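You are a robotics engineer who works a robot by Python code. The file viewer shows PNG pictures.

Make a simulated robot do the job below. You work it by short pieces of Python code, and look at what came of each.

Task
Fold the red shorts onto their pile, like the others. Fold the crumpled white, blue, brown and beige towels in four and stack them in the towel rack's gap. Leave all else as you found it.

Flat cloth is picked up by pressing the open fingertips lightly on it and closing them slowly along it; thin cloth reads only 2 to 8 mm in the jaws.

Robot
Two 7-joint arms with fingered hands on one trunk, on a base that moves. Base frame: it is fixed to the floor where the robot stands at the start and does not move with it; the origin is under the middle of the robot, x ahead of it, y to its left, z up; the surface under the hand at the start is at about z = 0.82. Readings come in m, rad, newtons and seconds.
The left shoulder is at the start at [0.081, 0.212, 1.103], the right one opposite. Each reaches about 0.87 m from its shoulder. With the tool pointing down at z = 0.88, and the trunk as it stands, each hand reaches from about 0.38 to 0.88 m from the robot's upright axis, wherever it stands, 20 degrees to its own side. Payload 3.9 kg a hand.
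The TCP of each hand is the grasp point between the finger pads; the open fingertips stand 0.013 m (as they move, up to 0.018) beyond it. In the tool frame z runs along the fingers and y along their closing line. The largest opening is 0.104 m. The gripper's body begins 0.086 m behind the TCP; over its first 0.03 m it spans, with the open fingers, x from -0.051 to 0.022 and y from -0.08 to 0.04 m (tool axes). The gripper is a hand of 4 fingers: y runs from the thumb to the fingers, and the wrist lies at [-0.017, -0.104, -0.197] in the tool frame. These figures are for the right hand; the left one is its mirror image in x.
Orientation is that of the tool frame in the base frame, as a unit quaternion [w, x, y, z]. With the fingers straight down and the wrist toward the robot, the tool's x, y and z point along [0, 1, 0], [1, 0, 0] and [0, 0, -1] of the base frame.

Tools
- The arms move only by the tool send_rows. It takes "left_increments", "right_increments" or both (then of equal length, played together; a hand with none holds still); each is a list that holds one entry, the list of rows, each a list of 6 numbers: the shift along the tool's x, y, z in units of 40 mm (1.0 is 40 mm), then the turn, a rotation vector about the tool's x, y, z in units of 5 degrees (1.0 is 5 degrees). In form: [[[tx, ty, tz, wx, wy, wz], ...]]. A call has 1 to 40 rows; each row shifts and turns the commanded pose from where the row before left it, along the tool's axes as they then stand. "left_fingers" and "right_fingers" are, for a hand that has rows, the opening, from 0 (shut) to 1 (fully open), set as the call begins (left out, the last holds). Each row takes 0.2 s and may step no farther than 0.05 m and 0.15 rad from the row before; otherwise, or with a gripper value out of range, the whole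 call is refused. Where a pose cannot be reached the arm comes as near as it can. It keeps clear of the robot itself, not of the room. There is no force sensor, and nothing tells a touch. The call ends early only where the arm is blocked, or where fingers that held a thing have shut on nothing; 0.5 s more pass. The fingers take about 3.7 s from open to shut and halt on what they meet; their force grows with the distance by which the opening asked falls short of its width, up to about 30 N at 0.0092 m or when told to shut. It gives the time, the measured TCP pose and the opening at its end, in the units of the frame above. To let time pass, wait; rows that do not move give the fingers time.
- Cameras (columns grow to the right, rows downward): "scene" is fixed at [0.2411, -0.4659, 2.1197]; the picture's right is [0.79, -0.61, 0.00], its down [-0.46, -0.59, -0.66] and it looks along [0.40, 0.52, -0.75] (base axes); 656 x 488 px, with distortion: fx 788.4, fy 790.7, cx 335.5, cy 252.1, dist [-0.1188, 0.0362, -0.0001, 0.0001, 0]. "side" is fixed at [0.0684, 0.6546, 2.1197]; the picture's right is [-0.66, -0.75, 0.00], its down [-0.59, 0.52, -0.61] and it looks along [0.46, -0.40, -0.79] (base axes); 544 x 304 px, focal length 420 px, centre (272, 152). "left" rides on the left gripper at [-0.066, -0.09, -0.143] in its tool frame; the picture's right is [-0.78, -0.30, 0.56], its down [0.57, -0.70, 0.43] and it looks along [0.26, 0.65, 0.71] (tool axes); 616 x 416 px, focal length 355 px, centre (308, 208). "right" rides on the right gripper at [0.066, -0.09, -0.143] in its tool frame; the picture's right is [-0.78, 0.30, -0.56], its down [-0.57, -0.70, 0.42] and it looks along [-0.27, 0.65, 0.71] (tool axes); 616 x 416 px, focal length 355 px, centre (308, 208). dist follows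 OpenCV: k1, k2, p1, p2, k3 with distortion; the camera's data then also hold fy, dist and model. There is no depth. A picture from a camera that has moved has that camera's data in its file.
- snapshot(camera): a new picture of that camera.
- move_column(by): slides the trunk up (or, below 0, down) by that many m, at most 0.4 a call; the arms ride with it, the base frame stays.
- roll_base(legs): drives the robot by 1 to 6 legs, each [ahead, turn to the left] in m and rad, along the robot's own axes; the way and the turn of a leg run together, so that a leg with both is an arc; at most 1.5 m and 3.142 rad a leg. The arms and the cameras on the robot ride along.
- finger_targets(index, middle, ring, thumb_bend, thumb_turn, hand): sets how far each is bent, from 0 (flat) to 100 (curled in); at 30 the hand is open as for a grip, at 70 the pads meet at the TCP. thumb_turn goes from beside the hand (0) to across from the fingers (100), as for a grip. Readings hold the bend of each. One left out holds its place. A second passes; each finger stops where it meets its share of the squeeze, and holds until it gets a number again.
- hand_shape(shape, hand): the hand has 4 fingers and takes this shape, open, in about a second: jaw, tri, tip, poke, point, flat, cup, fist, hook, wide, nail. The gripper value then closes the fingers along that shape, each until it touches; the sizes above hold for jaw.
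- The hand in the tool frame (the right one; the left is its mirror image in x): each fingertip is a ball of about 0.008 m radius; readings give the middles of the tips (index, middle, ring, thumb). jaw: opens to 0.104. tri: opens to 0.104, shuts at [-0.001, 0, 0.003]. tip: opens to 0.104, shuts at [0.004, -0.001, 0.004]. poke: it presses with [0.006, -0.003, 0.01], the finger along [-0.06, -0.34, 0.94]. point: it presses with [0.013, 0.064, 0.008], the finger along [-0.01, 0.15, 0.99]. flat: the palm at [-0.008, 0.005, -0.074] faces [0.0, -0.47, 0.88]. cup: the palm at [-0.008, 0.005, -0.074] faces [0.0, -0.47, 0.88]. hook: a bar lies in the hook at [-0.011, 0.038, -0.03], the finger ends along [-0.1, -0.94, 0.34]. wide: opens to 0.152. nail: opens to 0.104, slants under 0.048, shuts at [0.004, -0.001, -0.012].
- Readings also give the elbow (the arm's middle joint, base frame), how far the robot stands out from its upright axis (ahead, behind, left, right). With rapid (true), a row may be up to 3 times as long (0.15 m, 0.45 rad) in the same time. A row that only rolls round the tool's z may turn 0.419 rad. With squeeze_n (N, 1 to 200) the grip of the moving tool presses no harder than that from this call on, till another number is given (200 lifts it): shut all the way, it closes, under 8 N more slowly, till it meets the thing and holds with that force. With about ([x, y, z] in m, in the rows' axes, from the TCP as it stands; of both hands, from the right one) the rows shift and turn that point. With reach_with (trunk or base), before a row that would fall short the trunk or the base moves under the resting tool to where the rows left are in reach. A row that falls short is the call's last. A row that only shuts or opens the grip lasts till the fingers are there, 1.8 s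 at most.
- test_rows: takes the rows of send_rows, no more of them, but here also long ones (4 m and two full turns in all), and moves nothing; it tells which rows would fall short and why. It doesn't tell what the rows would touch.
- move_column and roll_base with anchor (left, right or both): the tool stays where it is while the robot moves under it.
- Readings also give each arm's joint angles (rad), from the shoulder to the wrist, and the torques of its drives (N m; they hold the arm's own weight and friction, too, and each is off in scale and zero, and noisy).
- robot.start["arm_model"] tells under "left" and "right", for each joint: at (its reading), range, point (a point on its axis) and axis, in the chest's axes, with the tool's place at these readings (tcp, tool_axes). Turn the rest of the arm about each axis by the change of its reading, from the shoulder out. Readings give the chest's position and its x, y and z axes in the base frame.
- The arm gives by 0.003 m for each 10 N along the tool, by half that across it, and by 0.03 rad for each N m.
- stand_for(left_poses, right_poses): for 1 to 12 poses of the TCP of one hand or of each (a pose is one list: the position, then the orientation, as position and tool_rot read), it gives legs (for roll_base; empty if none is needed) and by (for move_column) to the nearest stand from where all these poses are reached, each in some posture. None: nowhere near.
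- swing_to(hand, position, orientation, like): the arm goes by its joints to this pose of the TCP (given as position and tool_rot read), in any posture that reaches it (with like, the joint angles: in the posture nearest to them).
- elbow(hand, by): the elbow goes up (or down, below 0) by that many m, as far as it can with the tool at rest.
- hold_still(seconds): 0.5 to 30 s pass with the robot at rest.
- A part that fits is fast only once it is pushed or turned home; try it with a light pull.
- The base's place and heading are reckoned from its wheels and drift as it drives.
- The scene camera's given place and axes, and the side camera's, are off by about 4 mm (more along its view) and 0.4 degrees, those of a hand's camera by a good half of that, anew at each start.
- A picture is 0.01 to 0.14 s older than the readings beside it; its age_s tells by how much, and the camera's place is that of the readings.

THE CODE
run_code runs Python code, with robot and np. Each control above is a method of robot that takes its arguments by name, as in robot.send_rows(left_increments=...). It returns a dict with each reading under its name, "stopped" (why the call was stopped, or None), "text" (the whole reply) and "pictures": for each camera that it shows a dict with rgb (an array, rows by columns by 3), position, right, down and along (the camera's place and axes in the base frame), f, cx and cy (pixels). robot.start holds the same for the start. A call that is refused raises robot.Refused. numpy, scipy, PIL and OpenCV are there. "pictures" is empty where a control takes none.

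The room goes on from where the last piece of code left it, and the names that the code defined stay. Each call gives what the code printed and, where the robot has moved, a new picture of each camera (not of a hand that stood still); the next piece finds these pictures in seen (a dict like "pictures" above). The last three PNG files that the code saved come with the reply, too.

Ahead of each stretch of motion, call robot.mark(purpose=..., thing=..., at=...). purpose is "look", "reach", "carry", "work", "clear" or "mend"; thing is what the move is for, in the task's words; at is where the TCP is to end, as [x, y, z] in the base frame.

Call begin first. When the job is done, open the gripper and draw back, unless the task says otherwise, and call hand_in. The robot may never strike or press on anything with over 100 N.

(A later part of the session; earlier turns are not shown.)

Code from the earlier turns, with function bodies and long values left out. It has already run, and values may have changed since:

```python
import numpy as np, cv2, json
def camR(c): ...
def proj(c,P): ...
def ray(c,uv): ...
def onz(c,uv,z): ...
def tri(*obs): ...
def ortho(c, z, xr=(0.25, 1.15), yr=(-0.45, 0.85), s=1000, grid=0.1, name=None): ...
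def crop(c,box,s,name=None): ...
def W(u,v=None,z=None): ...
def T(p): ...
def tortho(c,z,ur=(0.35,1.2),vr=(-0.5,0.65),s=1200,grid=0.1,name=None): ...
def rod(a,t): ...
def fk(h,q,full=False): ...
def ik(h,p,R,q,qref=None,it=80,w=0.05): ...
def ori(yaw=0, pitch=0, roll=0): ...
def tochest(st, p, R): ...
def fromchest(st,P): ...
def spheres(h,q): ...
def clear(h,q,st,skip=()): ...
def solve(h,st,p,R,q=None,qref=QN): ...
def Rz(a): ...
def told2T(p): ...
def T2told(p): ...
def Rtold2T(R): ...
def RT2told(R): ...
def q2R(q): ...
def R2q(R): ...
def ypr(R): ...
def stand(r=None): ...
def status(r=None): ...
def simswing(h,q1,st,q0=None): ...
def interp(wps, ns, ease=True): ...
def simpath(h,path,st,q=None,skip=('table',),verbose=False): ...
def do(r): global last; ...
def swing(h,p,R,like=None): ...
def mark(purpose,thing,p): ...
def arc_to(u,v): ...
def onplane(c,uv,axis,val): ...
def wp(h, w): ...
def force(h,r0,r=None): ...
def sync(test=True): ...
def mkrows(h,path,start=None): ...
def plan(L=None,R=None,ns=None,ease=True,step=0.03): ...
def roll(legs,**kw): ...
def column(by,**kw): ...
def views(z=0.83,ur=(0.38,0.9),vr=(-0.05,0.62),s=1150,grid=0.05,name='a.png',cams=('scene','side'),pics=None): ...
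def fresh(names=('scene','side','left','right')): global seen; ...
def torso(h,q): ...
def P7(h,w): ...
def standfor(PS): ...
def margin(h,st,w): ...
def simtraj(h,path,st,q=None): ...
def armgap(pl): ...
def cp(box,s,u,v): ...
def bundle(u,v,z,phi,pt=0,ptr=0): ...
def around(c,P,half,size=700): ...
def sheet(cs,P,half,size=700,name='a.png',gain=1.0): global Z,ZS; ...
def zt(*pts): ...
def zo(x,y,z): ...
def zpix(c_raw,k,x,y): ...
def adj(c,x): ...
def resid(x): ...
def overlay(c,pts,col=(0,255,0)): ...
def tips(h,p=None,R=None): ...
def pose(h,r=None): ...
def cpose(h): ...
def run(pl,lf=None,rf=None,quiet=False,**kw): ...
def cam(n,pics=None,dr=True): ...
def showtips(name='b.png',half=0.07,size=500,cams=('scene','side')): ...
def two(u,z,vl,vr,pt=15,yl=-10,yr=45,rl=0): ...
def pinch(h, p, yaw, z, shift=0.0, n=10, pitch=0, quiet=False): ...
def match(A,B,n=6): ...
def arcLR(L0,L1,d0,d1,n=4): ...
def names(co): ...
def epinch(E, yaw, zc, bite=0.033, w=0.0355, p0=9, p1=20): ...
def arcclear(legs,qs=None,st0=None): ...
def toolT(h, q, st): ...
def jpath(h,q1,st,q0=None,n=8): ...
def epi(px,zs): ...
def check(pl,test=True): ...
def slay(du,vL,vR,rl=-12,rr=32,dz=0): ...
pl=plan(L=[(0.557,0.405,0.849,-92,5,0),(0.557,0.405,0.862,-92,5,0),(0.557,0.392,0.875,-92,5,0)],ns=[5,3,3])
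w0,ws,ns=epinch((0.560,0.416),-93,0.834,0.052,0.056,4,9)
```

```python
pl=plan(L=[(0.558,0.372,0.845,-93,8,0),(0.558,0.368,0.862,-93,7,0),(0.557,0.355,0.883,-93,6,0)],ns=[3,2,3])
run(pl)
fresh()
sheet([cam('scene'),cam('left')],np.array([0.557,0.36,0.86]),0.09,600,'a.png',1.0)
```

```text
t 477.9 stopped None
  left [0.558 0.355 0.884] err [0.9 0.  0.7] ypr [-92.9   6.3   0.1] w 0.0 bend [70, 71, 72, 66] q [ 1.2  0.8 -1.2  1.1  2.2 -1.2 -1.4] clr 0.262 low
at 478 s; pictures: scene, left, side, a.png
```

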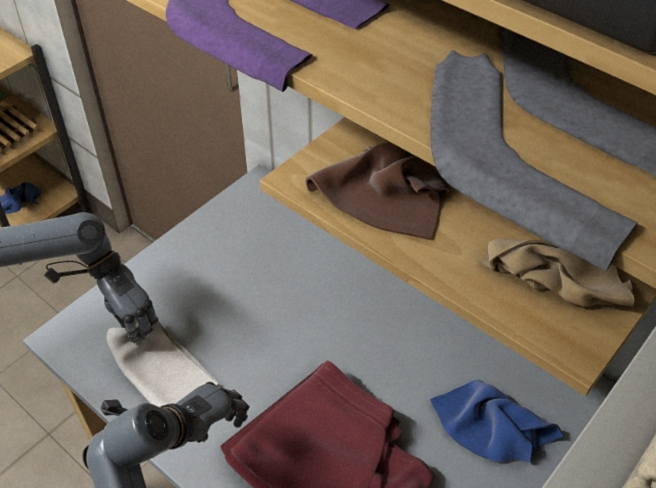

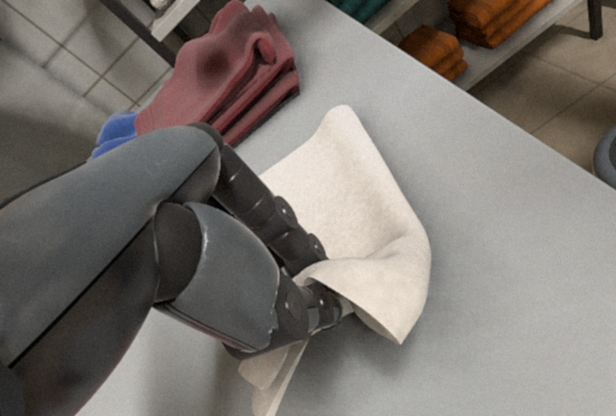

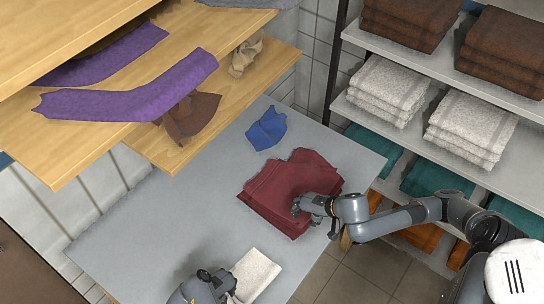

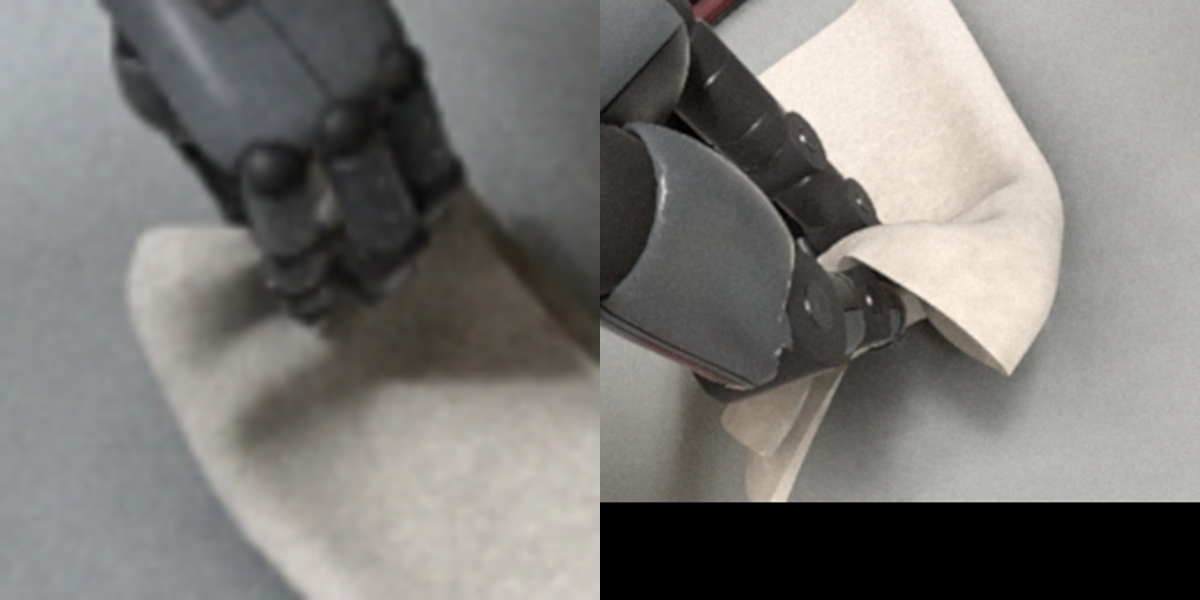

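```python
pl=plan(L=[(0.555,0.32,0.906,-93,4,0),(0.553,0.28,0.910,-93,0,0),(0.551,0.245,0.893,-93,-5,0),(0.550,0.220,0.866,-93,-9,0)],ns=[3,3,3,4])
if check(pl):
    mark('work','white towel',(0.55,0.22,0.866))
    run(pl)
    fresh()
    views(0.83,(0.42,0.70),(0.08,0.42),1700,0.05,'a.png',('scene','side','left','right'))
```

```text
left 13 rows; max step 0.016 0.031 [ 1.36  0.54 -1.46  1.21  1.92 -0.98 -0.91] err 0.0001 clr 0.206 ('low', 15, 10)
arm gap 0.109 12 [18, 20]
every row is in reach
t 480.9 stopped None
  left [0.551 0.219 0.866] err [ 1.  -0.9  0.4] ypr [-92.8  -8.8  -0.3] w 0.0 bend [70, 71, 72, 66] q [ 1.4  0.5 -1.4  1.2  2.  -1.  -1. ] clr 0.198 low
at 481 s; pictures: scene, left, side, a.png
```

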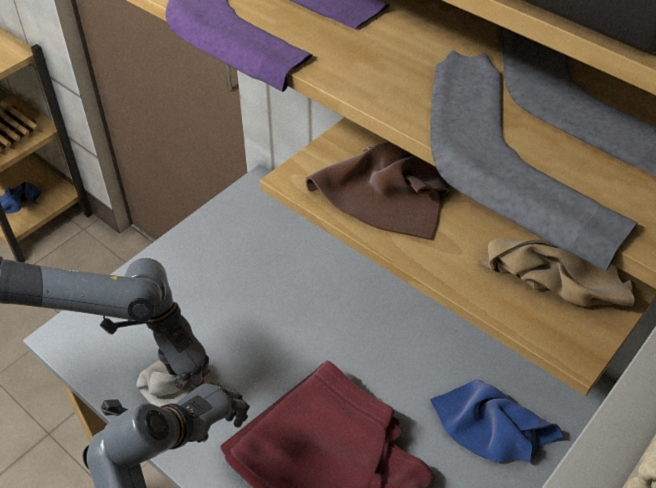

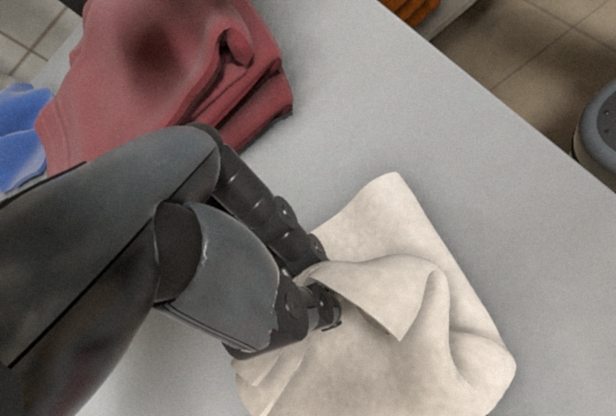

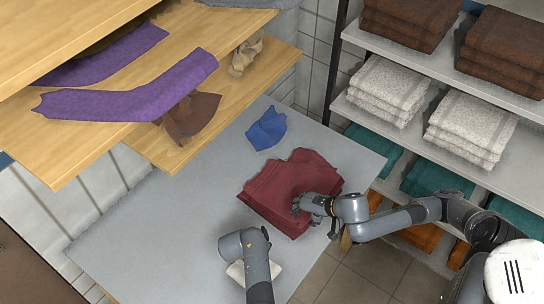

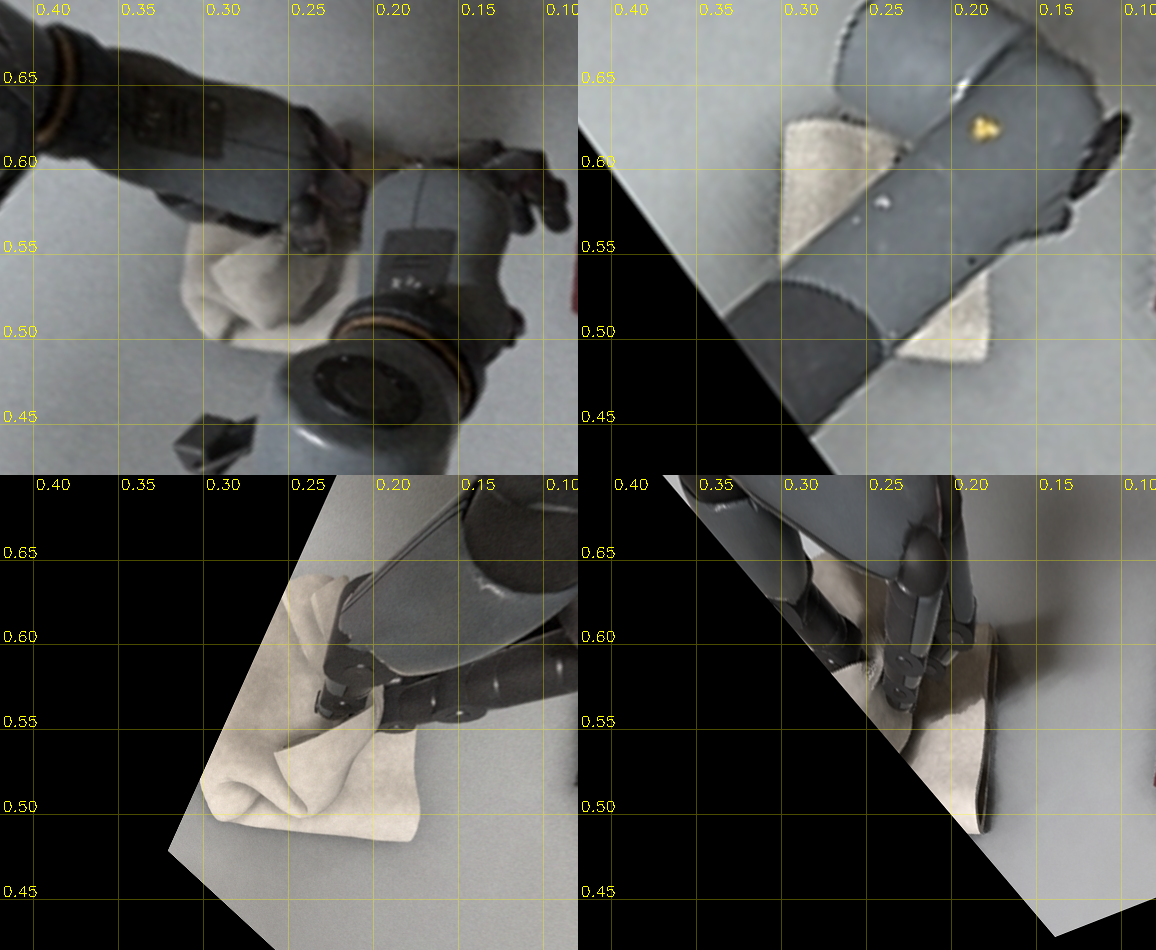

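```python
pl=plan(L=[(0.549,0.205,0.863,-93,-10,0),(0.547,0.18,0.863,-93,-10,0),(0.546,0.158,0.868,-93,-8,0),(0.546,0.16,0.90,-92,-3,0),(0.55,0.25,0.95,-85,5,0)],
        R=[(0.48,0.05,0.97,0,11,0),(0.45,0.035,0.97,4,12,0),(0.43,0.025,0.97,8,13,0),(0.42,0.02,0.97,10,14,0),(0.42,0.02,0.97,12,15,0)],ns=[3,4,3,3,5])
if check(pl):
    mark('clear','white towel',(0.55,0.25,0.95))
    run(pl,lf=0.35)
    fresh()
    views(0.83,(0.42,0.70),(0.08,0.42),1700,0.05,'a.png',('scene','side','left','right'))
```

```text
left 18 rows; max step 0.028 0.046 [ 1.32  0.84 -1.3   1.46  2.08 -0.91 -0.88] err 0.0002 clr 0.201 ('low', 15, 12)
right 18 rows; max step 0.009 0.026 [-0.16  0.73 -0.34  2.48  0.14 -1.23  0.63] err 0.0289 clr 0.216 ('rack1', 5, 10)
arm gap 0.11 0 [18, 20]
every row is in reach
t 484.9 stopped None
  left [0.551 0.25  0.95 ] err [ 1.2  0.1 -0.1] ypr [-84.9   5.4  -0.4] w 0.0374 bend [56, 56, 56, 56] q [ 1.3  0.8 -1.3  1.4  2.1 -1.  -0.9] clr 0.226 low
  right [0.42  0.021 0.971] err [-0.1  0.5  0.7] ypr [11.9 14.9 -0.2] w 0.0343 bend [56, 57, 57, 57] q [-0.2  0.4 -0.3  2.5  0.1 -1.3  0.3] clr 0.298 rack1
at 485 s; pictures: scene, right, left, side, a.png
```

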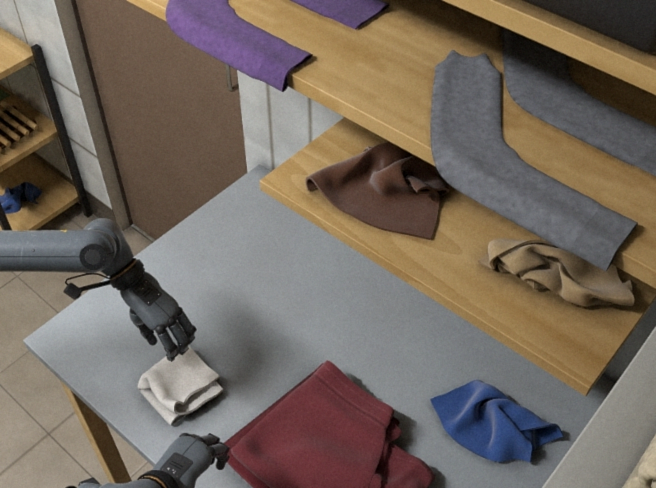

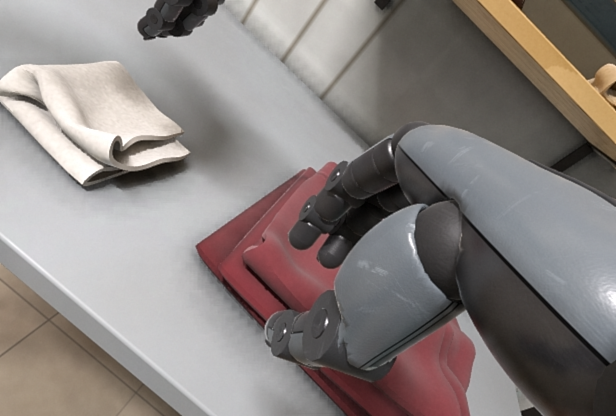

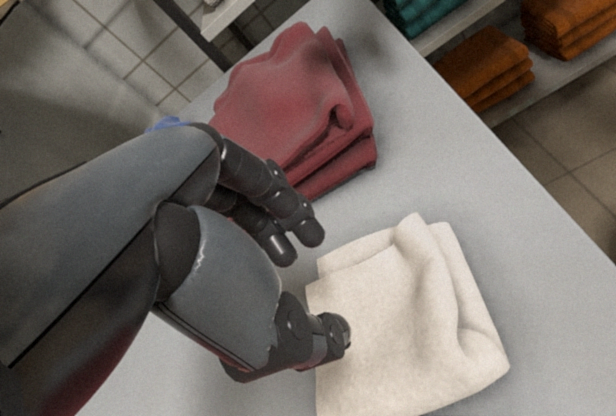

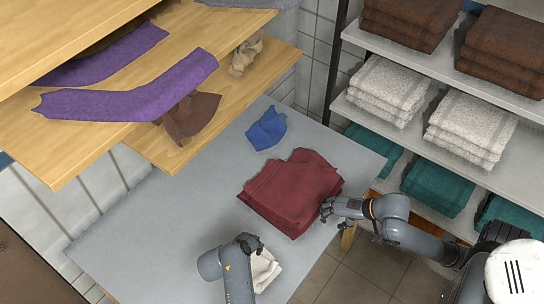

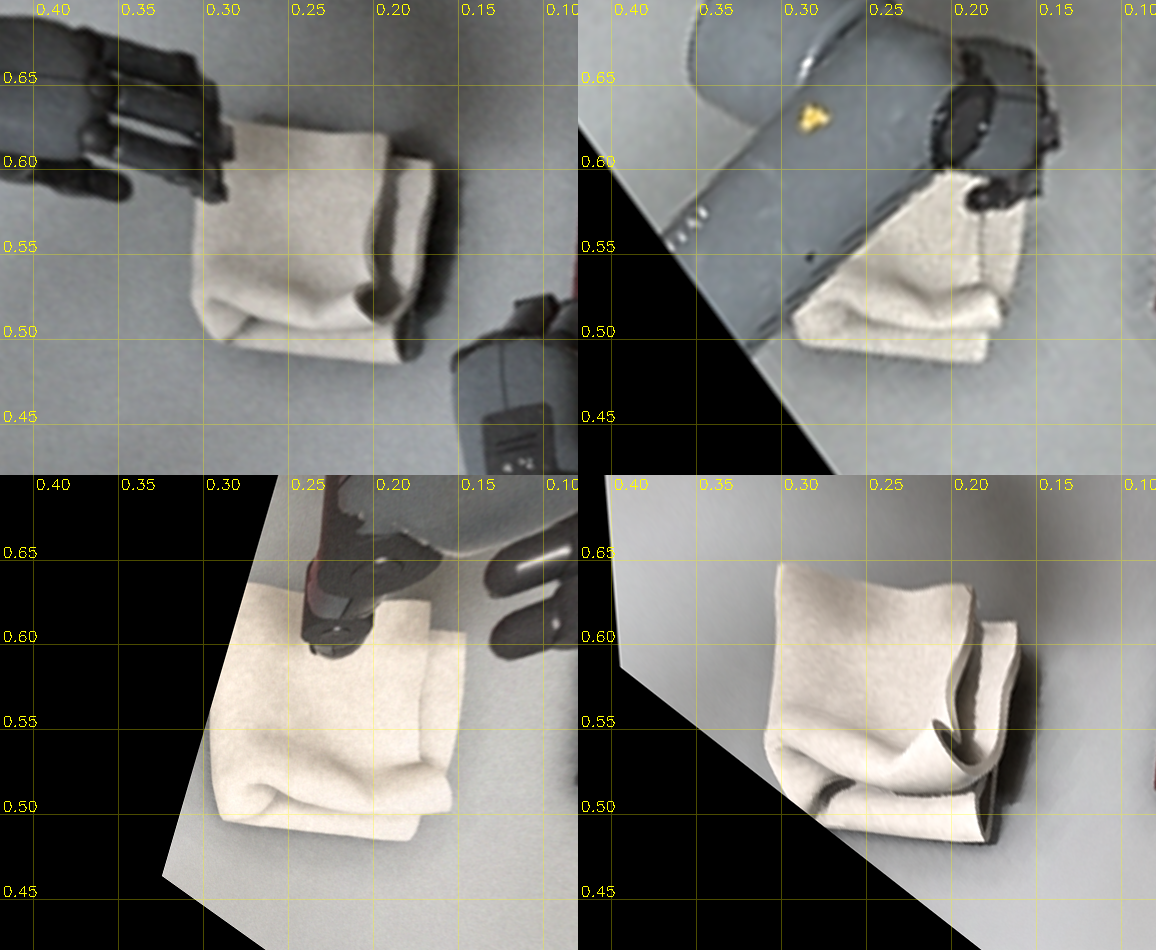

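```python
sheet([cam('scene'),cam('side'),cam('left'),cam('right')],np.array([0.555,0.235,0.84]),0.1,650,'a.png',1.0)
```

```text
at 485 s; pictures: a.png
```

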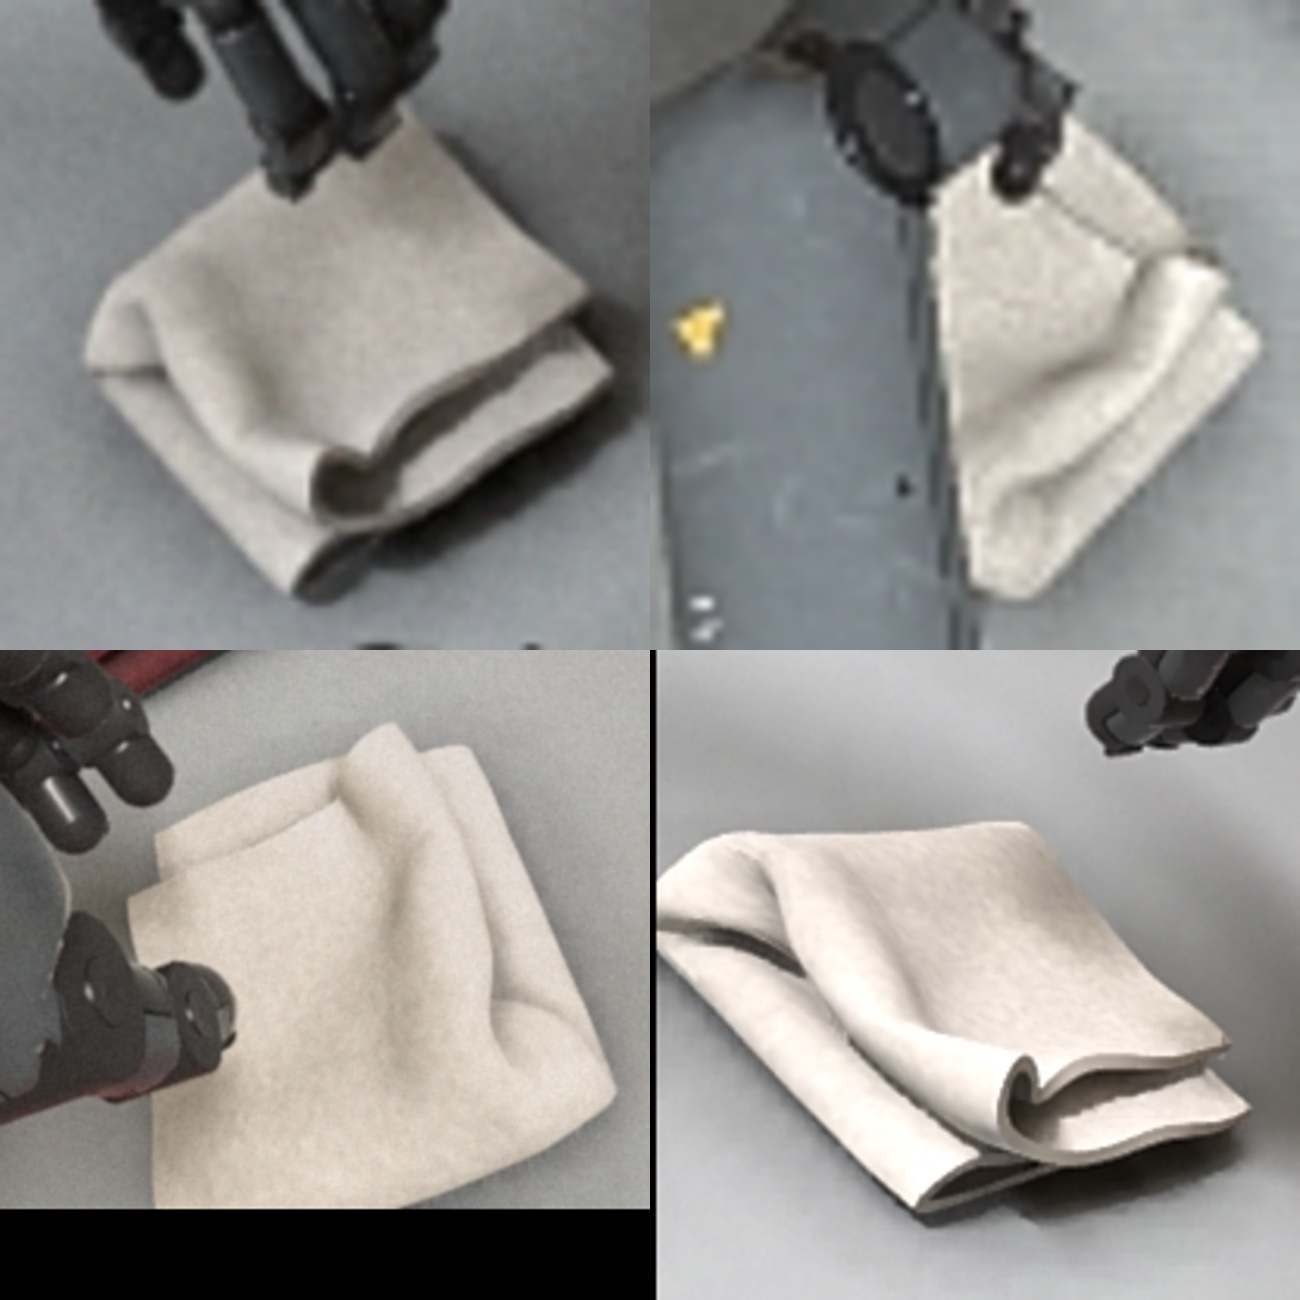

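```python
def fromF(F,yaw,pitch,d,roll_=0):
    Rm=ori(yaw,pitch,roll_); p=np.array(F,float)-Rm@np.array([0,d/2,0.004]); return (float(p[0]),float(p[1]),float(p[2]),yaw,pitch,roll_)
d=0.072
R_=[fromF((0.55,0.17,0.94),8,4,d),fromF((0.572,0.238,0.885),6,-5,d),fromF((0.556,0.24,0.856),6,-6,d),fromF((0.535,0.24,0.846),6,-6,d),fromF((0.530,0.24,0.837),6,-5,d)]
L_=[(0.53,0.40,0.96,-82,7,0)]+[(0.50,0.45,0.96,-80,8,0)]*4
pl=plan(L=L_,R=R_,ns=[7,4,3,3,2])
if check(pl):
    mark('reach','white towel',R_[-1][:3])
    run(pl,rf=0.53)
    print(tips('right').round(3))
    fresh()
    sheet([cam('scene'),cam('side'),cam('left'),cam('right')],np.array([0.53,0.235,0.84]),0.1,600,'a.png',1.0)
```

```text
left 19 rows; max step 0.026 0.013 [ 1.08  1.32 -1.13  1.62  2.3  -1.03 -1.18] err 0.0001 clr 0.236 ('low', 18, 0)
right 19 rows; max step 0.029 0.050 [ 0.37  0.01 -0.66  1.62 -0.13 -1.46  0.73] err 0.0002 clr 0.27 ('low', 19, 8)
arm gap 0.09 11 [20, 21]
every row is in reach
t 489.2 stopped None
  left [0.501 0.45  0.96 ] err [ 0.8 -0.2  0. ] ypr [-79.7   7.9  -0.2] w 0.0374 bend [56, 56, 56, 56] q [ 1.1  1.3 -1.1  1.6  2.3 -1.1 -1.2] clr 0.315 sock
  right [0.495 0.236 0.846] err [0.2 0.3 2. ] ypr [ 6.1 -4.4 -0.4] w 0.0554 bend [49, 48, 49, 49] q [ 0.5  0.2 -0.9  1.7  0.1 -1.5  1. ] clr 0.334 low
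[[0.53  0.25  0.841]
 [0.531 0.23  0.84 ]
 [0.534 0.207 0.842]
 [0.459 0.232 0.846]]
at 489 s; pictures: scene, right, left, side, a.png
```

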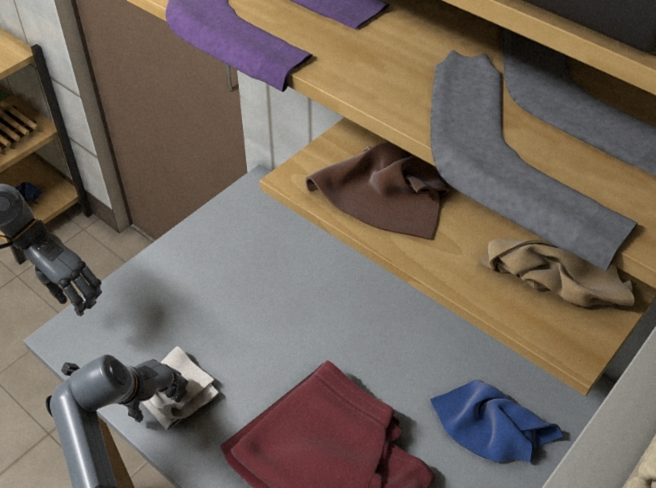

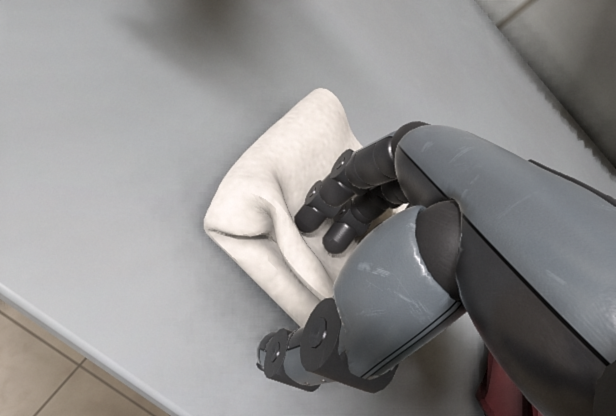

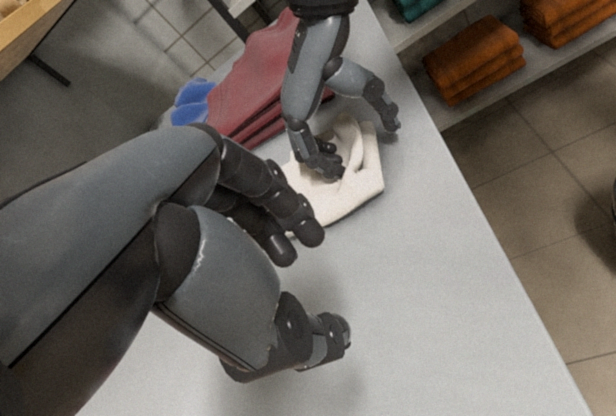

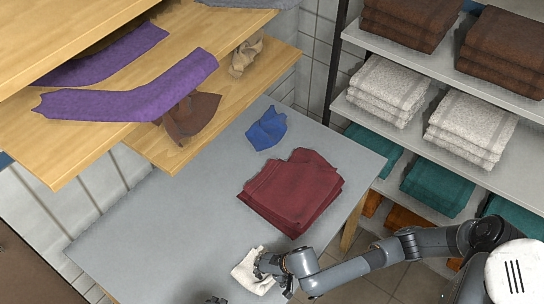

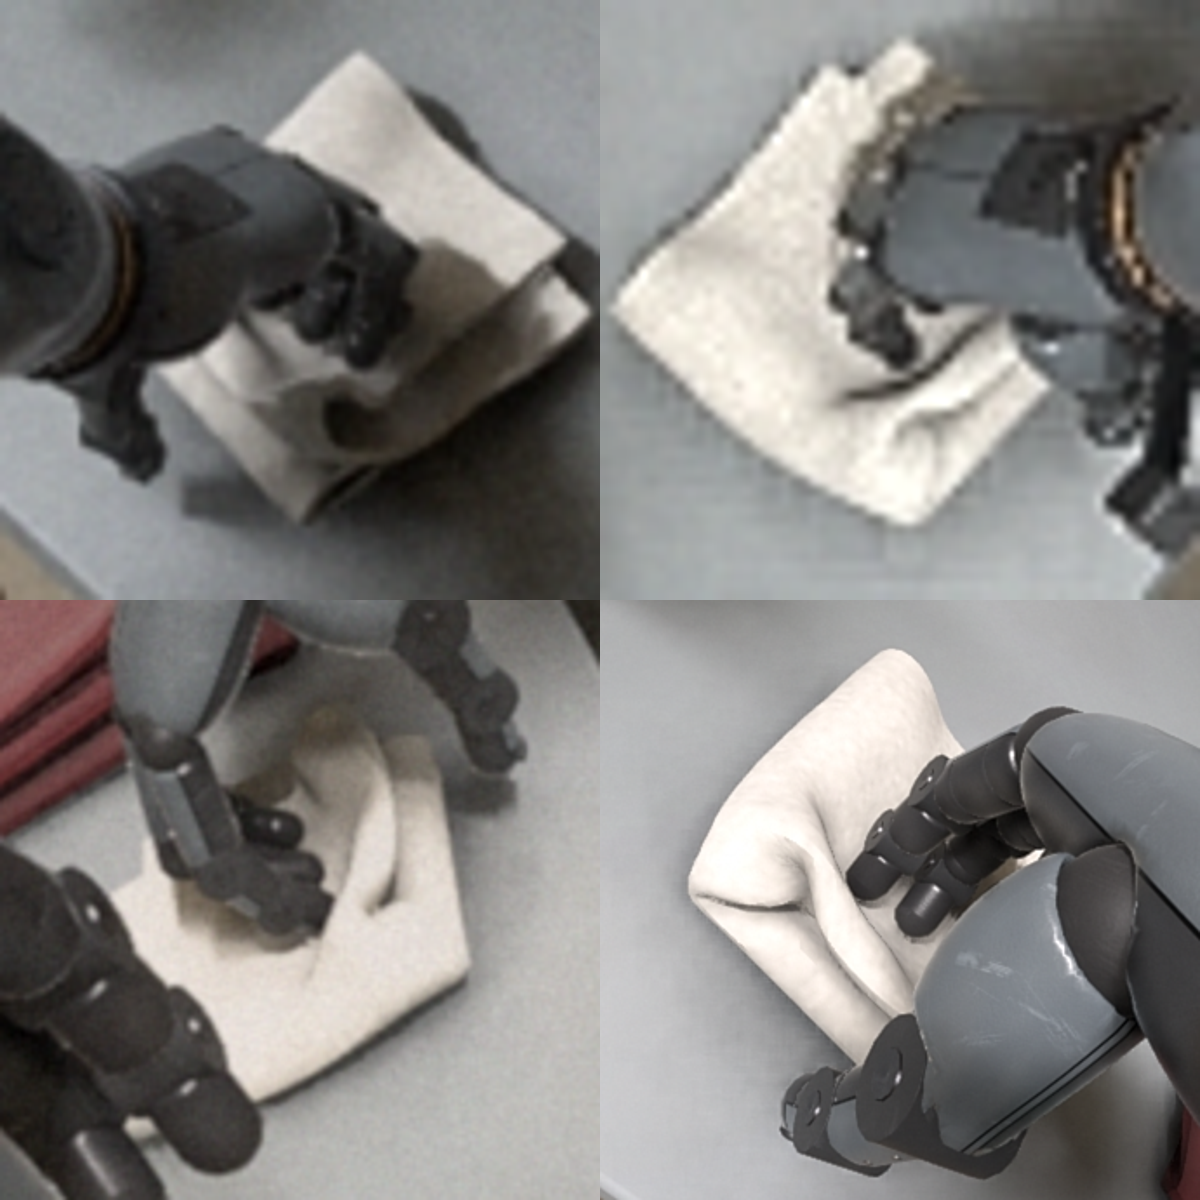

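```python
views(0.832,(0.40,0.68),(0.10,0.38),2000,0.02,'a.png',('scene','side','left','right'))
print(zt((908,522),(468,972),(690,890)), zt((305,520),(432,740)))
```

```text
(array([0.488, 0.29 , 0.831]), array([0.001, 0.002, 0.001])) (array([0.476, 0.181, 0.831]), array([0.002, 0.002]))
at 489 s; pictures: a.png
```

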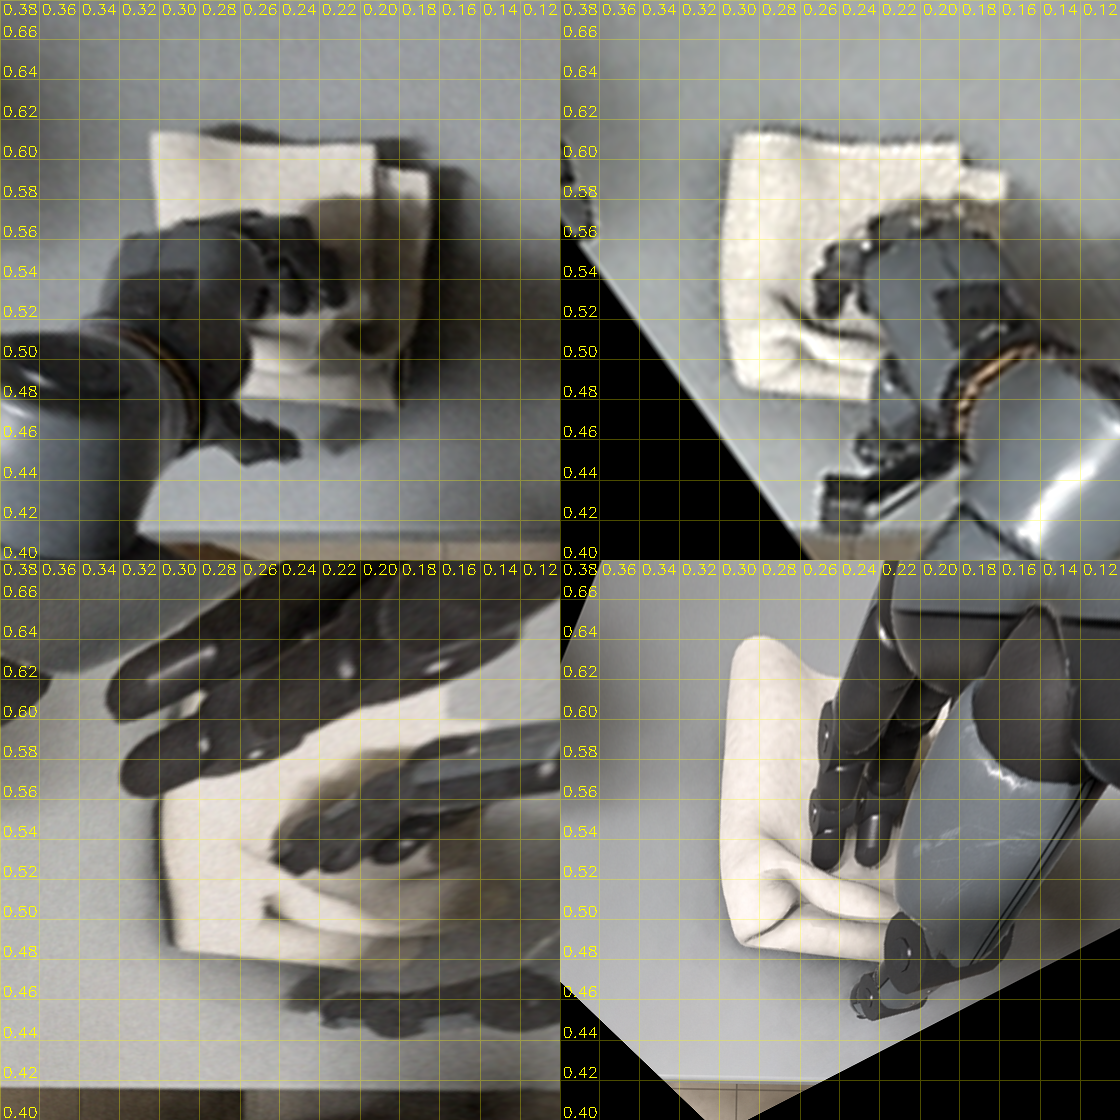

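```python
R_=[fromF((0.474,0.24,0.837),6,-4,d),fromF((0.452,0.24,0.837),8,18,d),fromF((0.432,0.24,0.837),10,50,d)]
pl=plan(R=R_,ns=[7,5,7])
print(np.round([ (p+Rm@np.array([0,-d/2,0.002]))[[0,2]] for p,Rm in pl['right']],3).tolist())
if check(pl):
    mark('carry','white towel',R_[-1][:3])
    run(pl)
    print(tips('right').round(3))
    fresh()
    sheet([cam('scene'),cam('side'),cam('left'),cam('right')],np.array([0.43,0.235,0.83]),0.1,600,'a.png',1.0)
```

```text
[[0.453, 0.845], [0.446, 0.845], [0.437, 0.845], [0.427, 0.845], [0.418, 0.845], [0.409, 0.844], [0.403, 0.844], [0.397, 0.842], [0.392, 0.837], [0.388, 0.83], [0.385, 0.823], [0.384, 0.817], [0.383, 0.811], [0.382, 0.805], [0.382, 0.799], [0.383, 0.793], [0.384, 0.789], [0.384, 0.785], [0.385, 0.783]]
right 19 rows; max step 0.010 0.100 [ 0.19  0.48 -1.27  1.59 -1.36 -1.12  1.96] err 0.0002 clr 0.295 ('rack1', 5, 16)
arm gap 0.126 0 [20, 21]
every row is in reach
t 493.5 stopped None
  right [0.405 0.235 0.815] err [-0.9  0.   2.5] ypr [10.5 50.5 -0.3] w 0.055 bend [49, 49, 49, 49] q [ 0.2  0.5 -1.3  1.6 -1.4 -1.1  2. ] clr 0.295 rack1
[[0.429 0.25  0.84 ]
 [0.432 0.23  0.84 ]
 [0.435 0.207 0.842]
 [0.385 0.231 0.784]]
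at 493 s; pictures: scene, right, side, a.png
```

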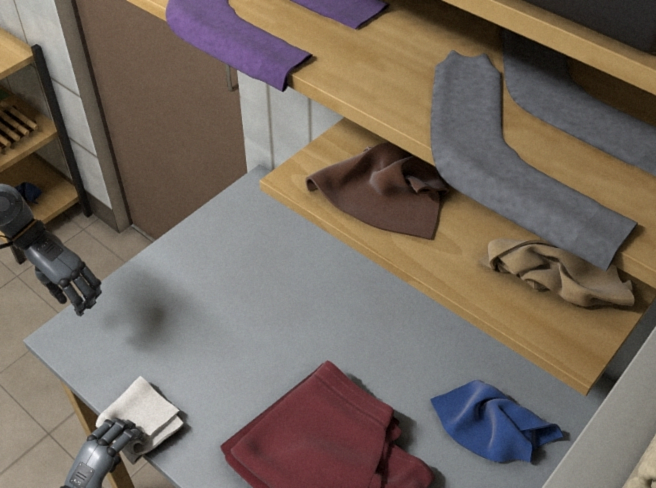

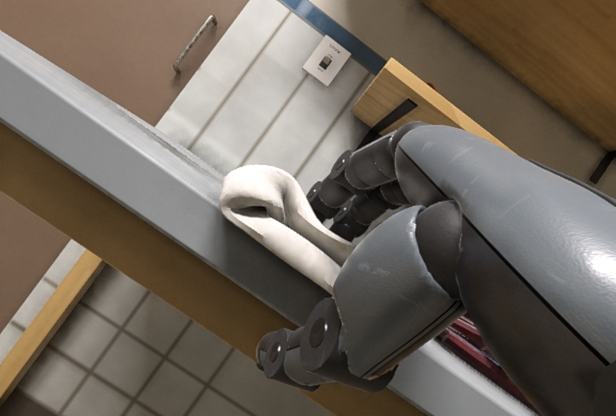

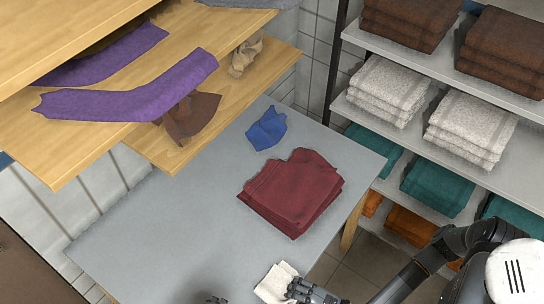

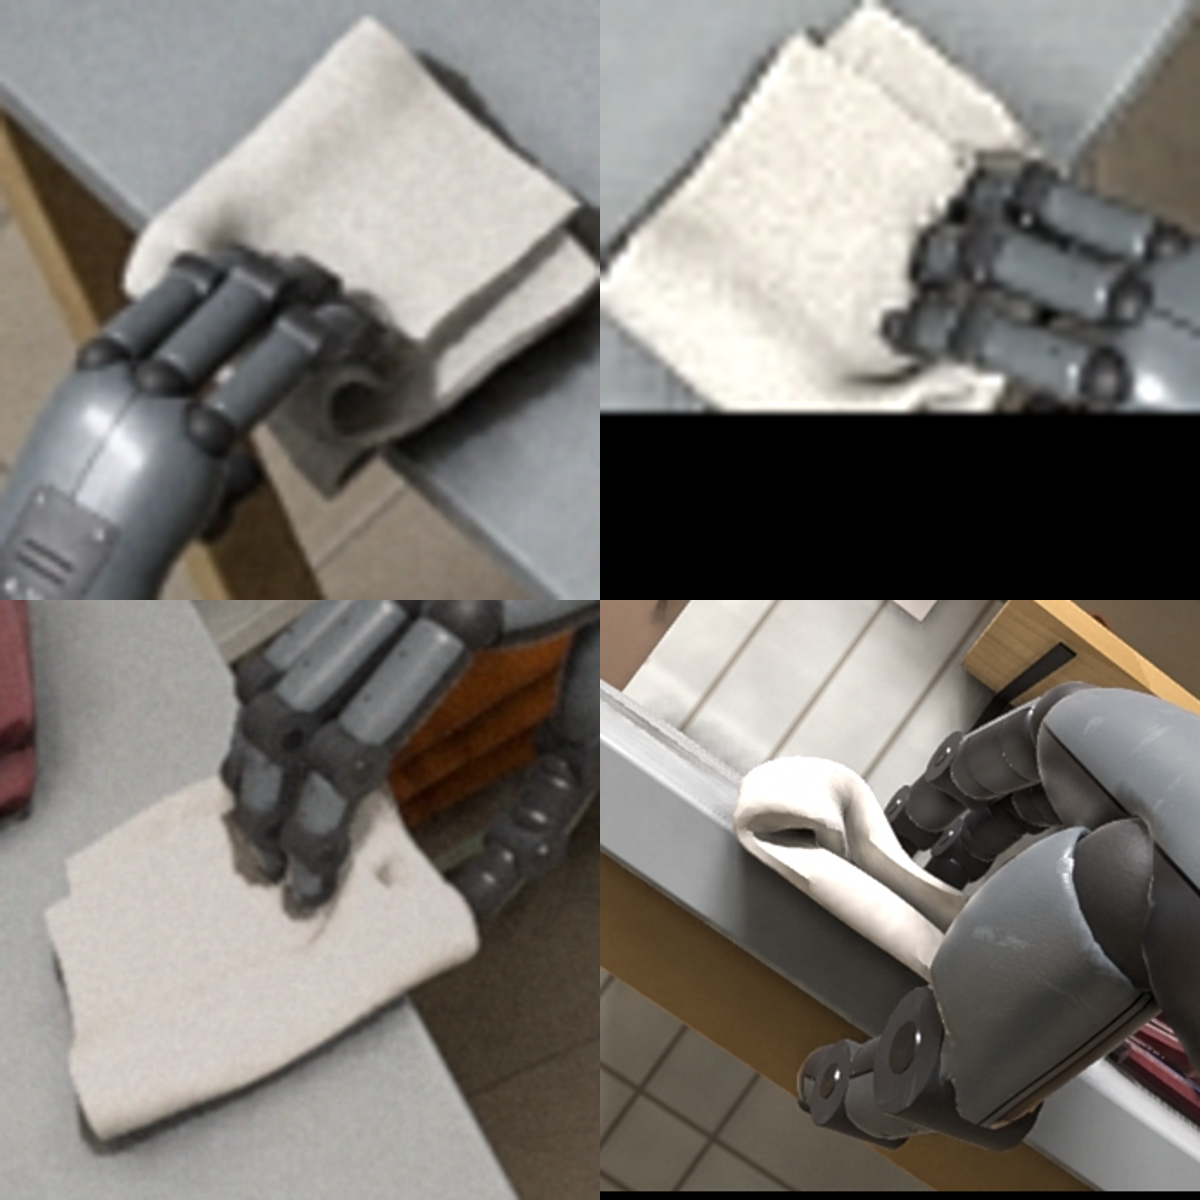

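```python
print(zt((478,945),(737,825),(128,290)), zo(330,497,0.828), zo(410,995,0.822), zo(385,445,0.822), zo(90,1130,0.84),zo(368,15,0.845))
```

```text
(array([0.393, 0.288, 0.824]), array([0.002, 0.002, 0.001])) [0.389 0.176 0.828] [0.415 0.288 0.822] [0.415 0.18  0.822] [0.517 0.292 0.84 ] [0.515 0.298 0.845]
at 493 s; pictures: none, as the robot has not moved
```

```python
R_=[fromF((0.431,0.24,0.837),10,51,0.069),fromF((0.426,0.24,0.837),10,54,0.048),fromF((0.417,0.24,0.837),10,56,0.032),fromF((0.408,0.24,0.839),10,57,0.018),fromF((0.407,0.24,0.841),10,57,0.018)]
pl=plan(R=R_,ns=[1,4,3,3,2],ease=False)
if check(pl):
    mark('work','white towel',R_[-1][:3])
    run(pl,rf=0.0)
    print(tips('right').round(3))
    fresh()
    sheet([cam('scene'),cam('side'),cam('left'),cam('right')],np.array([0.42,0.235,0.83]),0.1,600,'a.png',1.0)
```

```text
right 13 rows; max step 0.003 0.017 [ 0.2   0.48 -1.3   1.59 -1.48 -1.19  2.02] err 0.0001 clr 0.296 ('rack1', 5, 12)
arm gap 0.234 11 [20, 20]
every row is in reach
t 496.5 stopped None
  right [0.398 0.238 0.835] err [-0.8 -0.2 -0.7] ypr [10.9 56.8 -0.7] w 0.0331 bend [46, 49, 71, 68] q [ 0.2  0.5 -1.3  1.6 -1.5 -1.2  2. ] clr 0.295 rack1
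[[0.421 0.253 0.865]
 [0.422 0.232 0.862]
 [0.405 0.209 0.837]
 [0.394 0.238 0.823]]
at 497 s; pictures: scene, right, side, a.png
```

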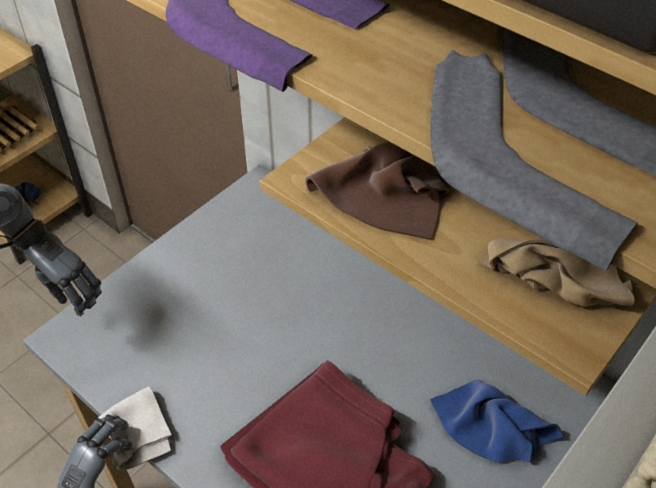

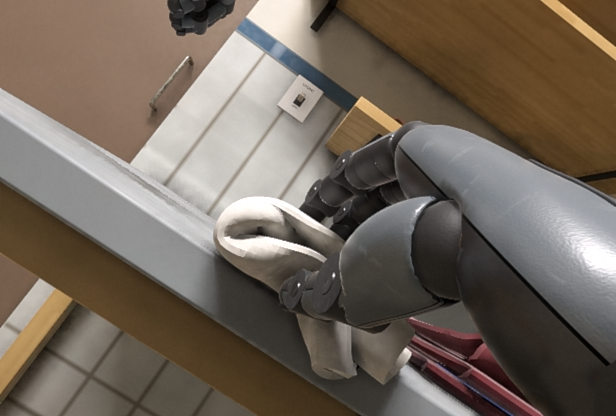

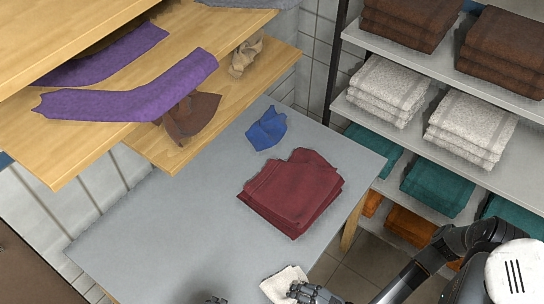

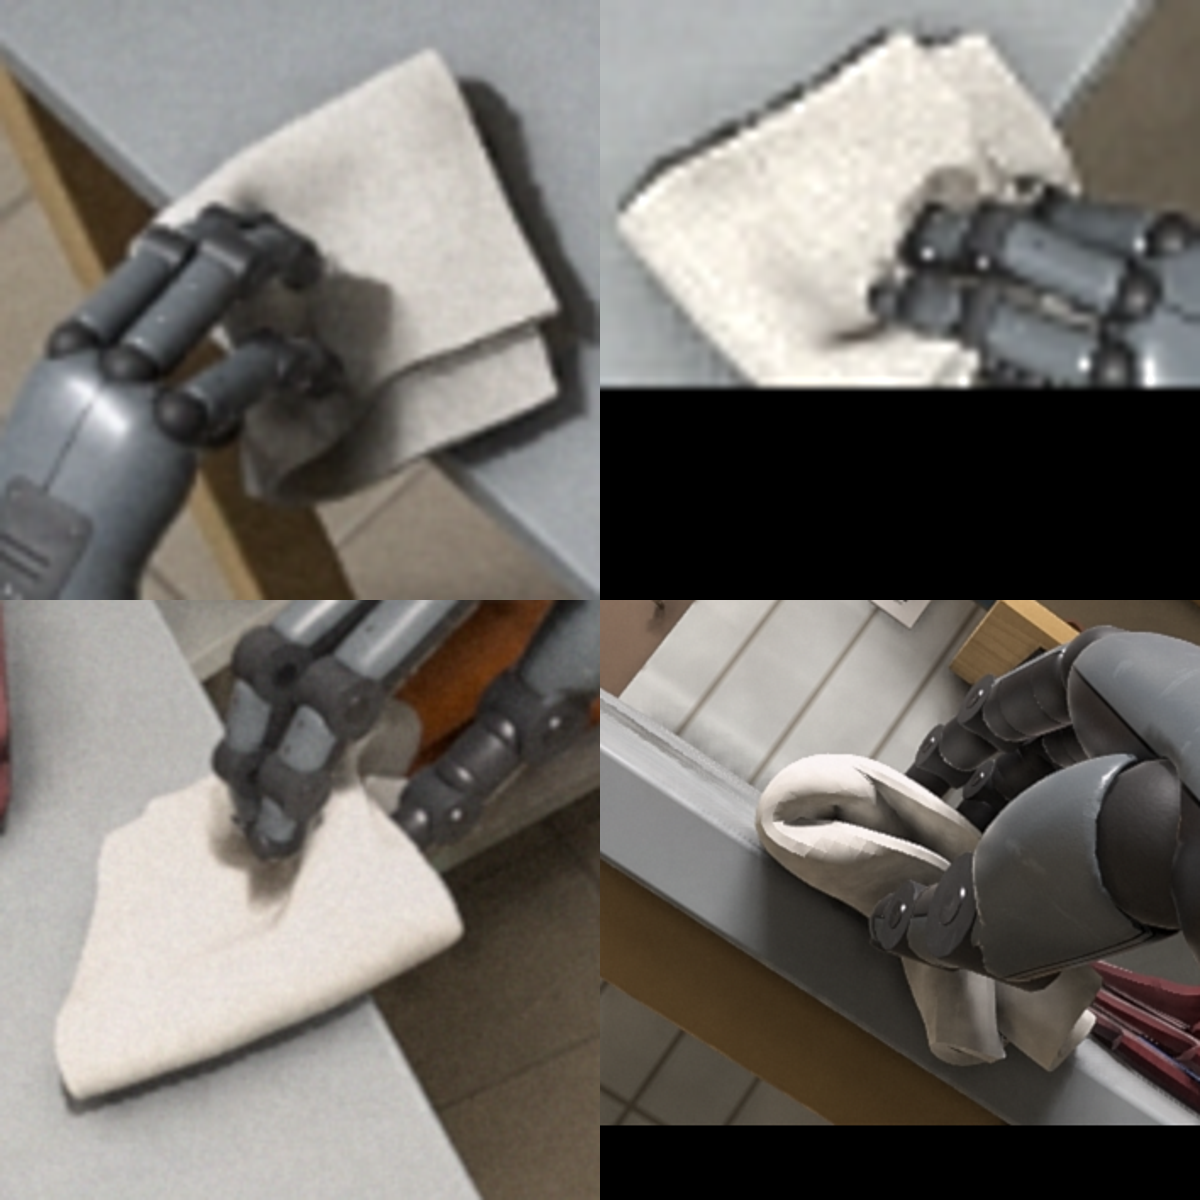

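```python
mark('mend','white towel',pose('right')[0])
r=do(robot.finger_targets(index=76,middle=76,hand='right'))
status(); print(tips('right').round(3))
fresh()
sheet([cam('scene'),cam('side'),cam('left'),cam('right')],np.array([0.42,0.235,0.83]),0.1,600,'a.png',1.0)
```

```text
t 498.3 stopped None stand [-0.058  0.188  3.35   1.216] out [0.63, 0.24, 0.53, 0.4]
  left [0.501 0.45  0.96 ] ypr [-79.7   7.9  -0.2] w 0.0374 bend [56.0, 56.0, 56.0, 56.0, 100.0] q [ 1.09  1.29 -1.14  1.56  2.3  -1.05 -1.2 ] clr (np.float64(0.315), 'sock', 13)
  right [0.398 0.238 0.835] ypr [11.  56.9 -0.7] w 0.0094 bend [52.0, 53.0, 54.0, 71.0, 100.0] q [ 0.2   0.49 -1.3   1.59 -1.48 -1.18  2.02] clr (np.float64(0.295), 'rack1', 5)
[[0.416 0.252 0.858]
 [0.42  0.231 0.857]
 [0.42  0.209 0.859]
 [0.401 0.241 0.842]]
at 498 s; pictures: scene, right, side, a.png
```

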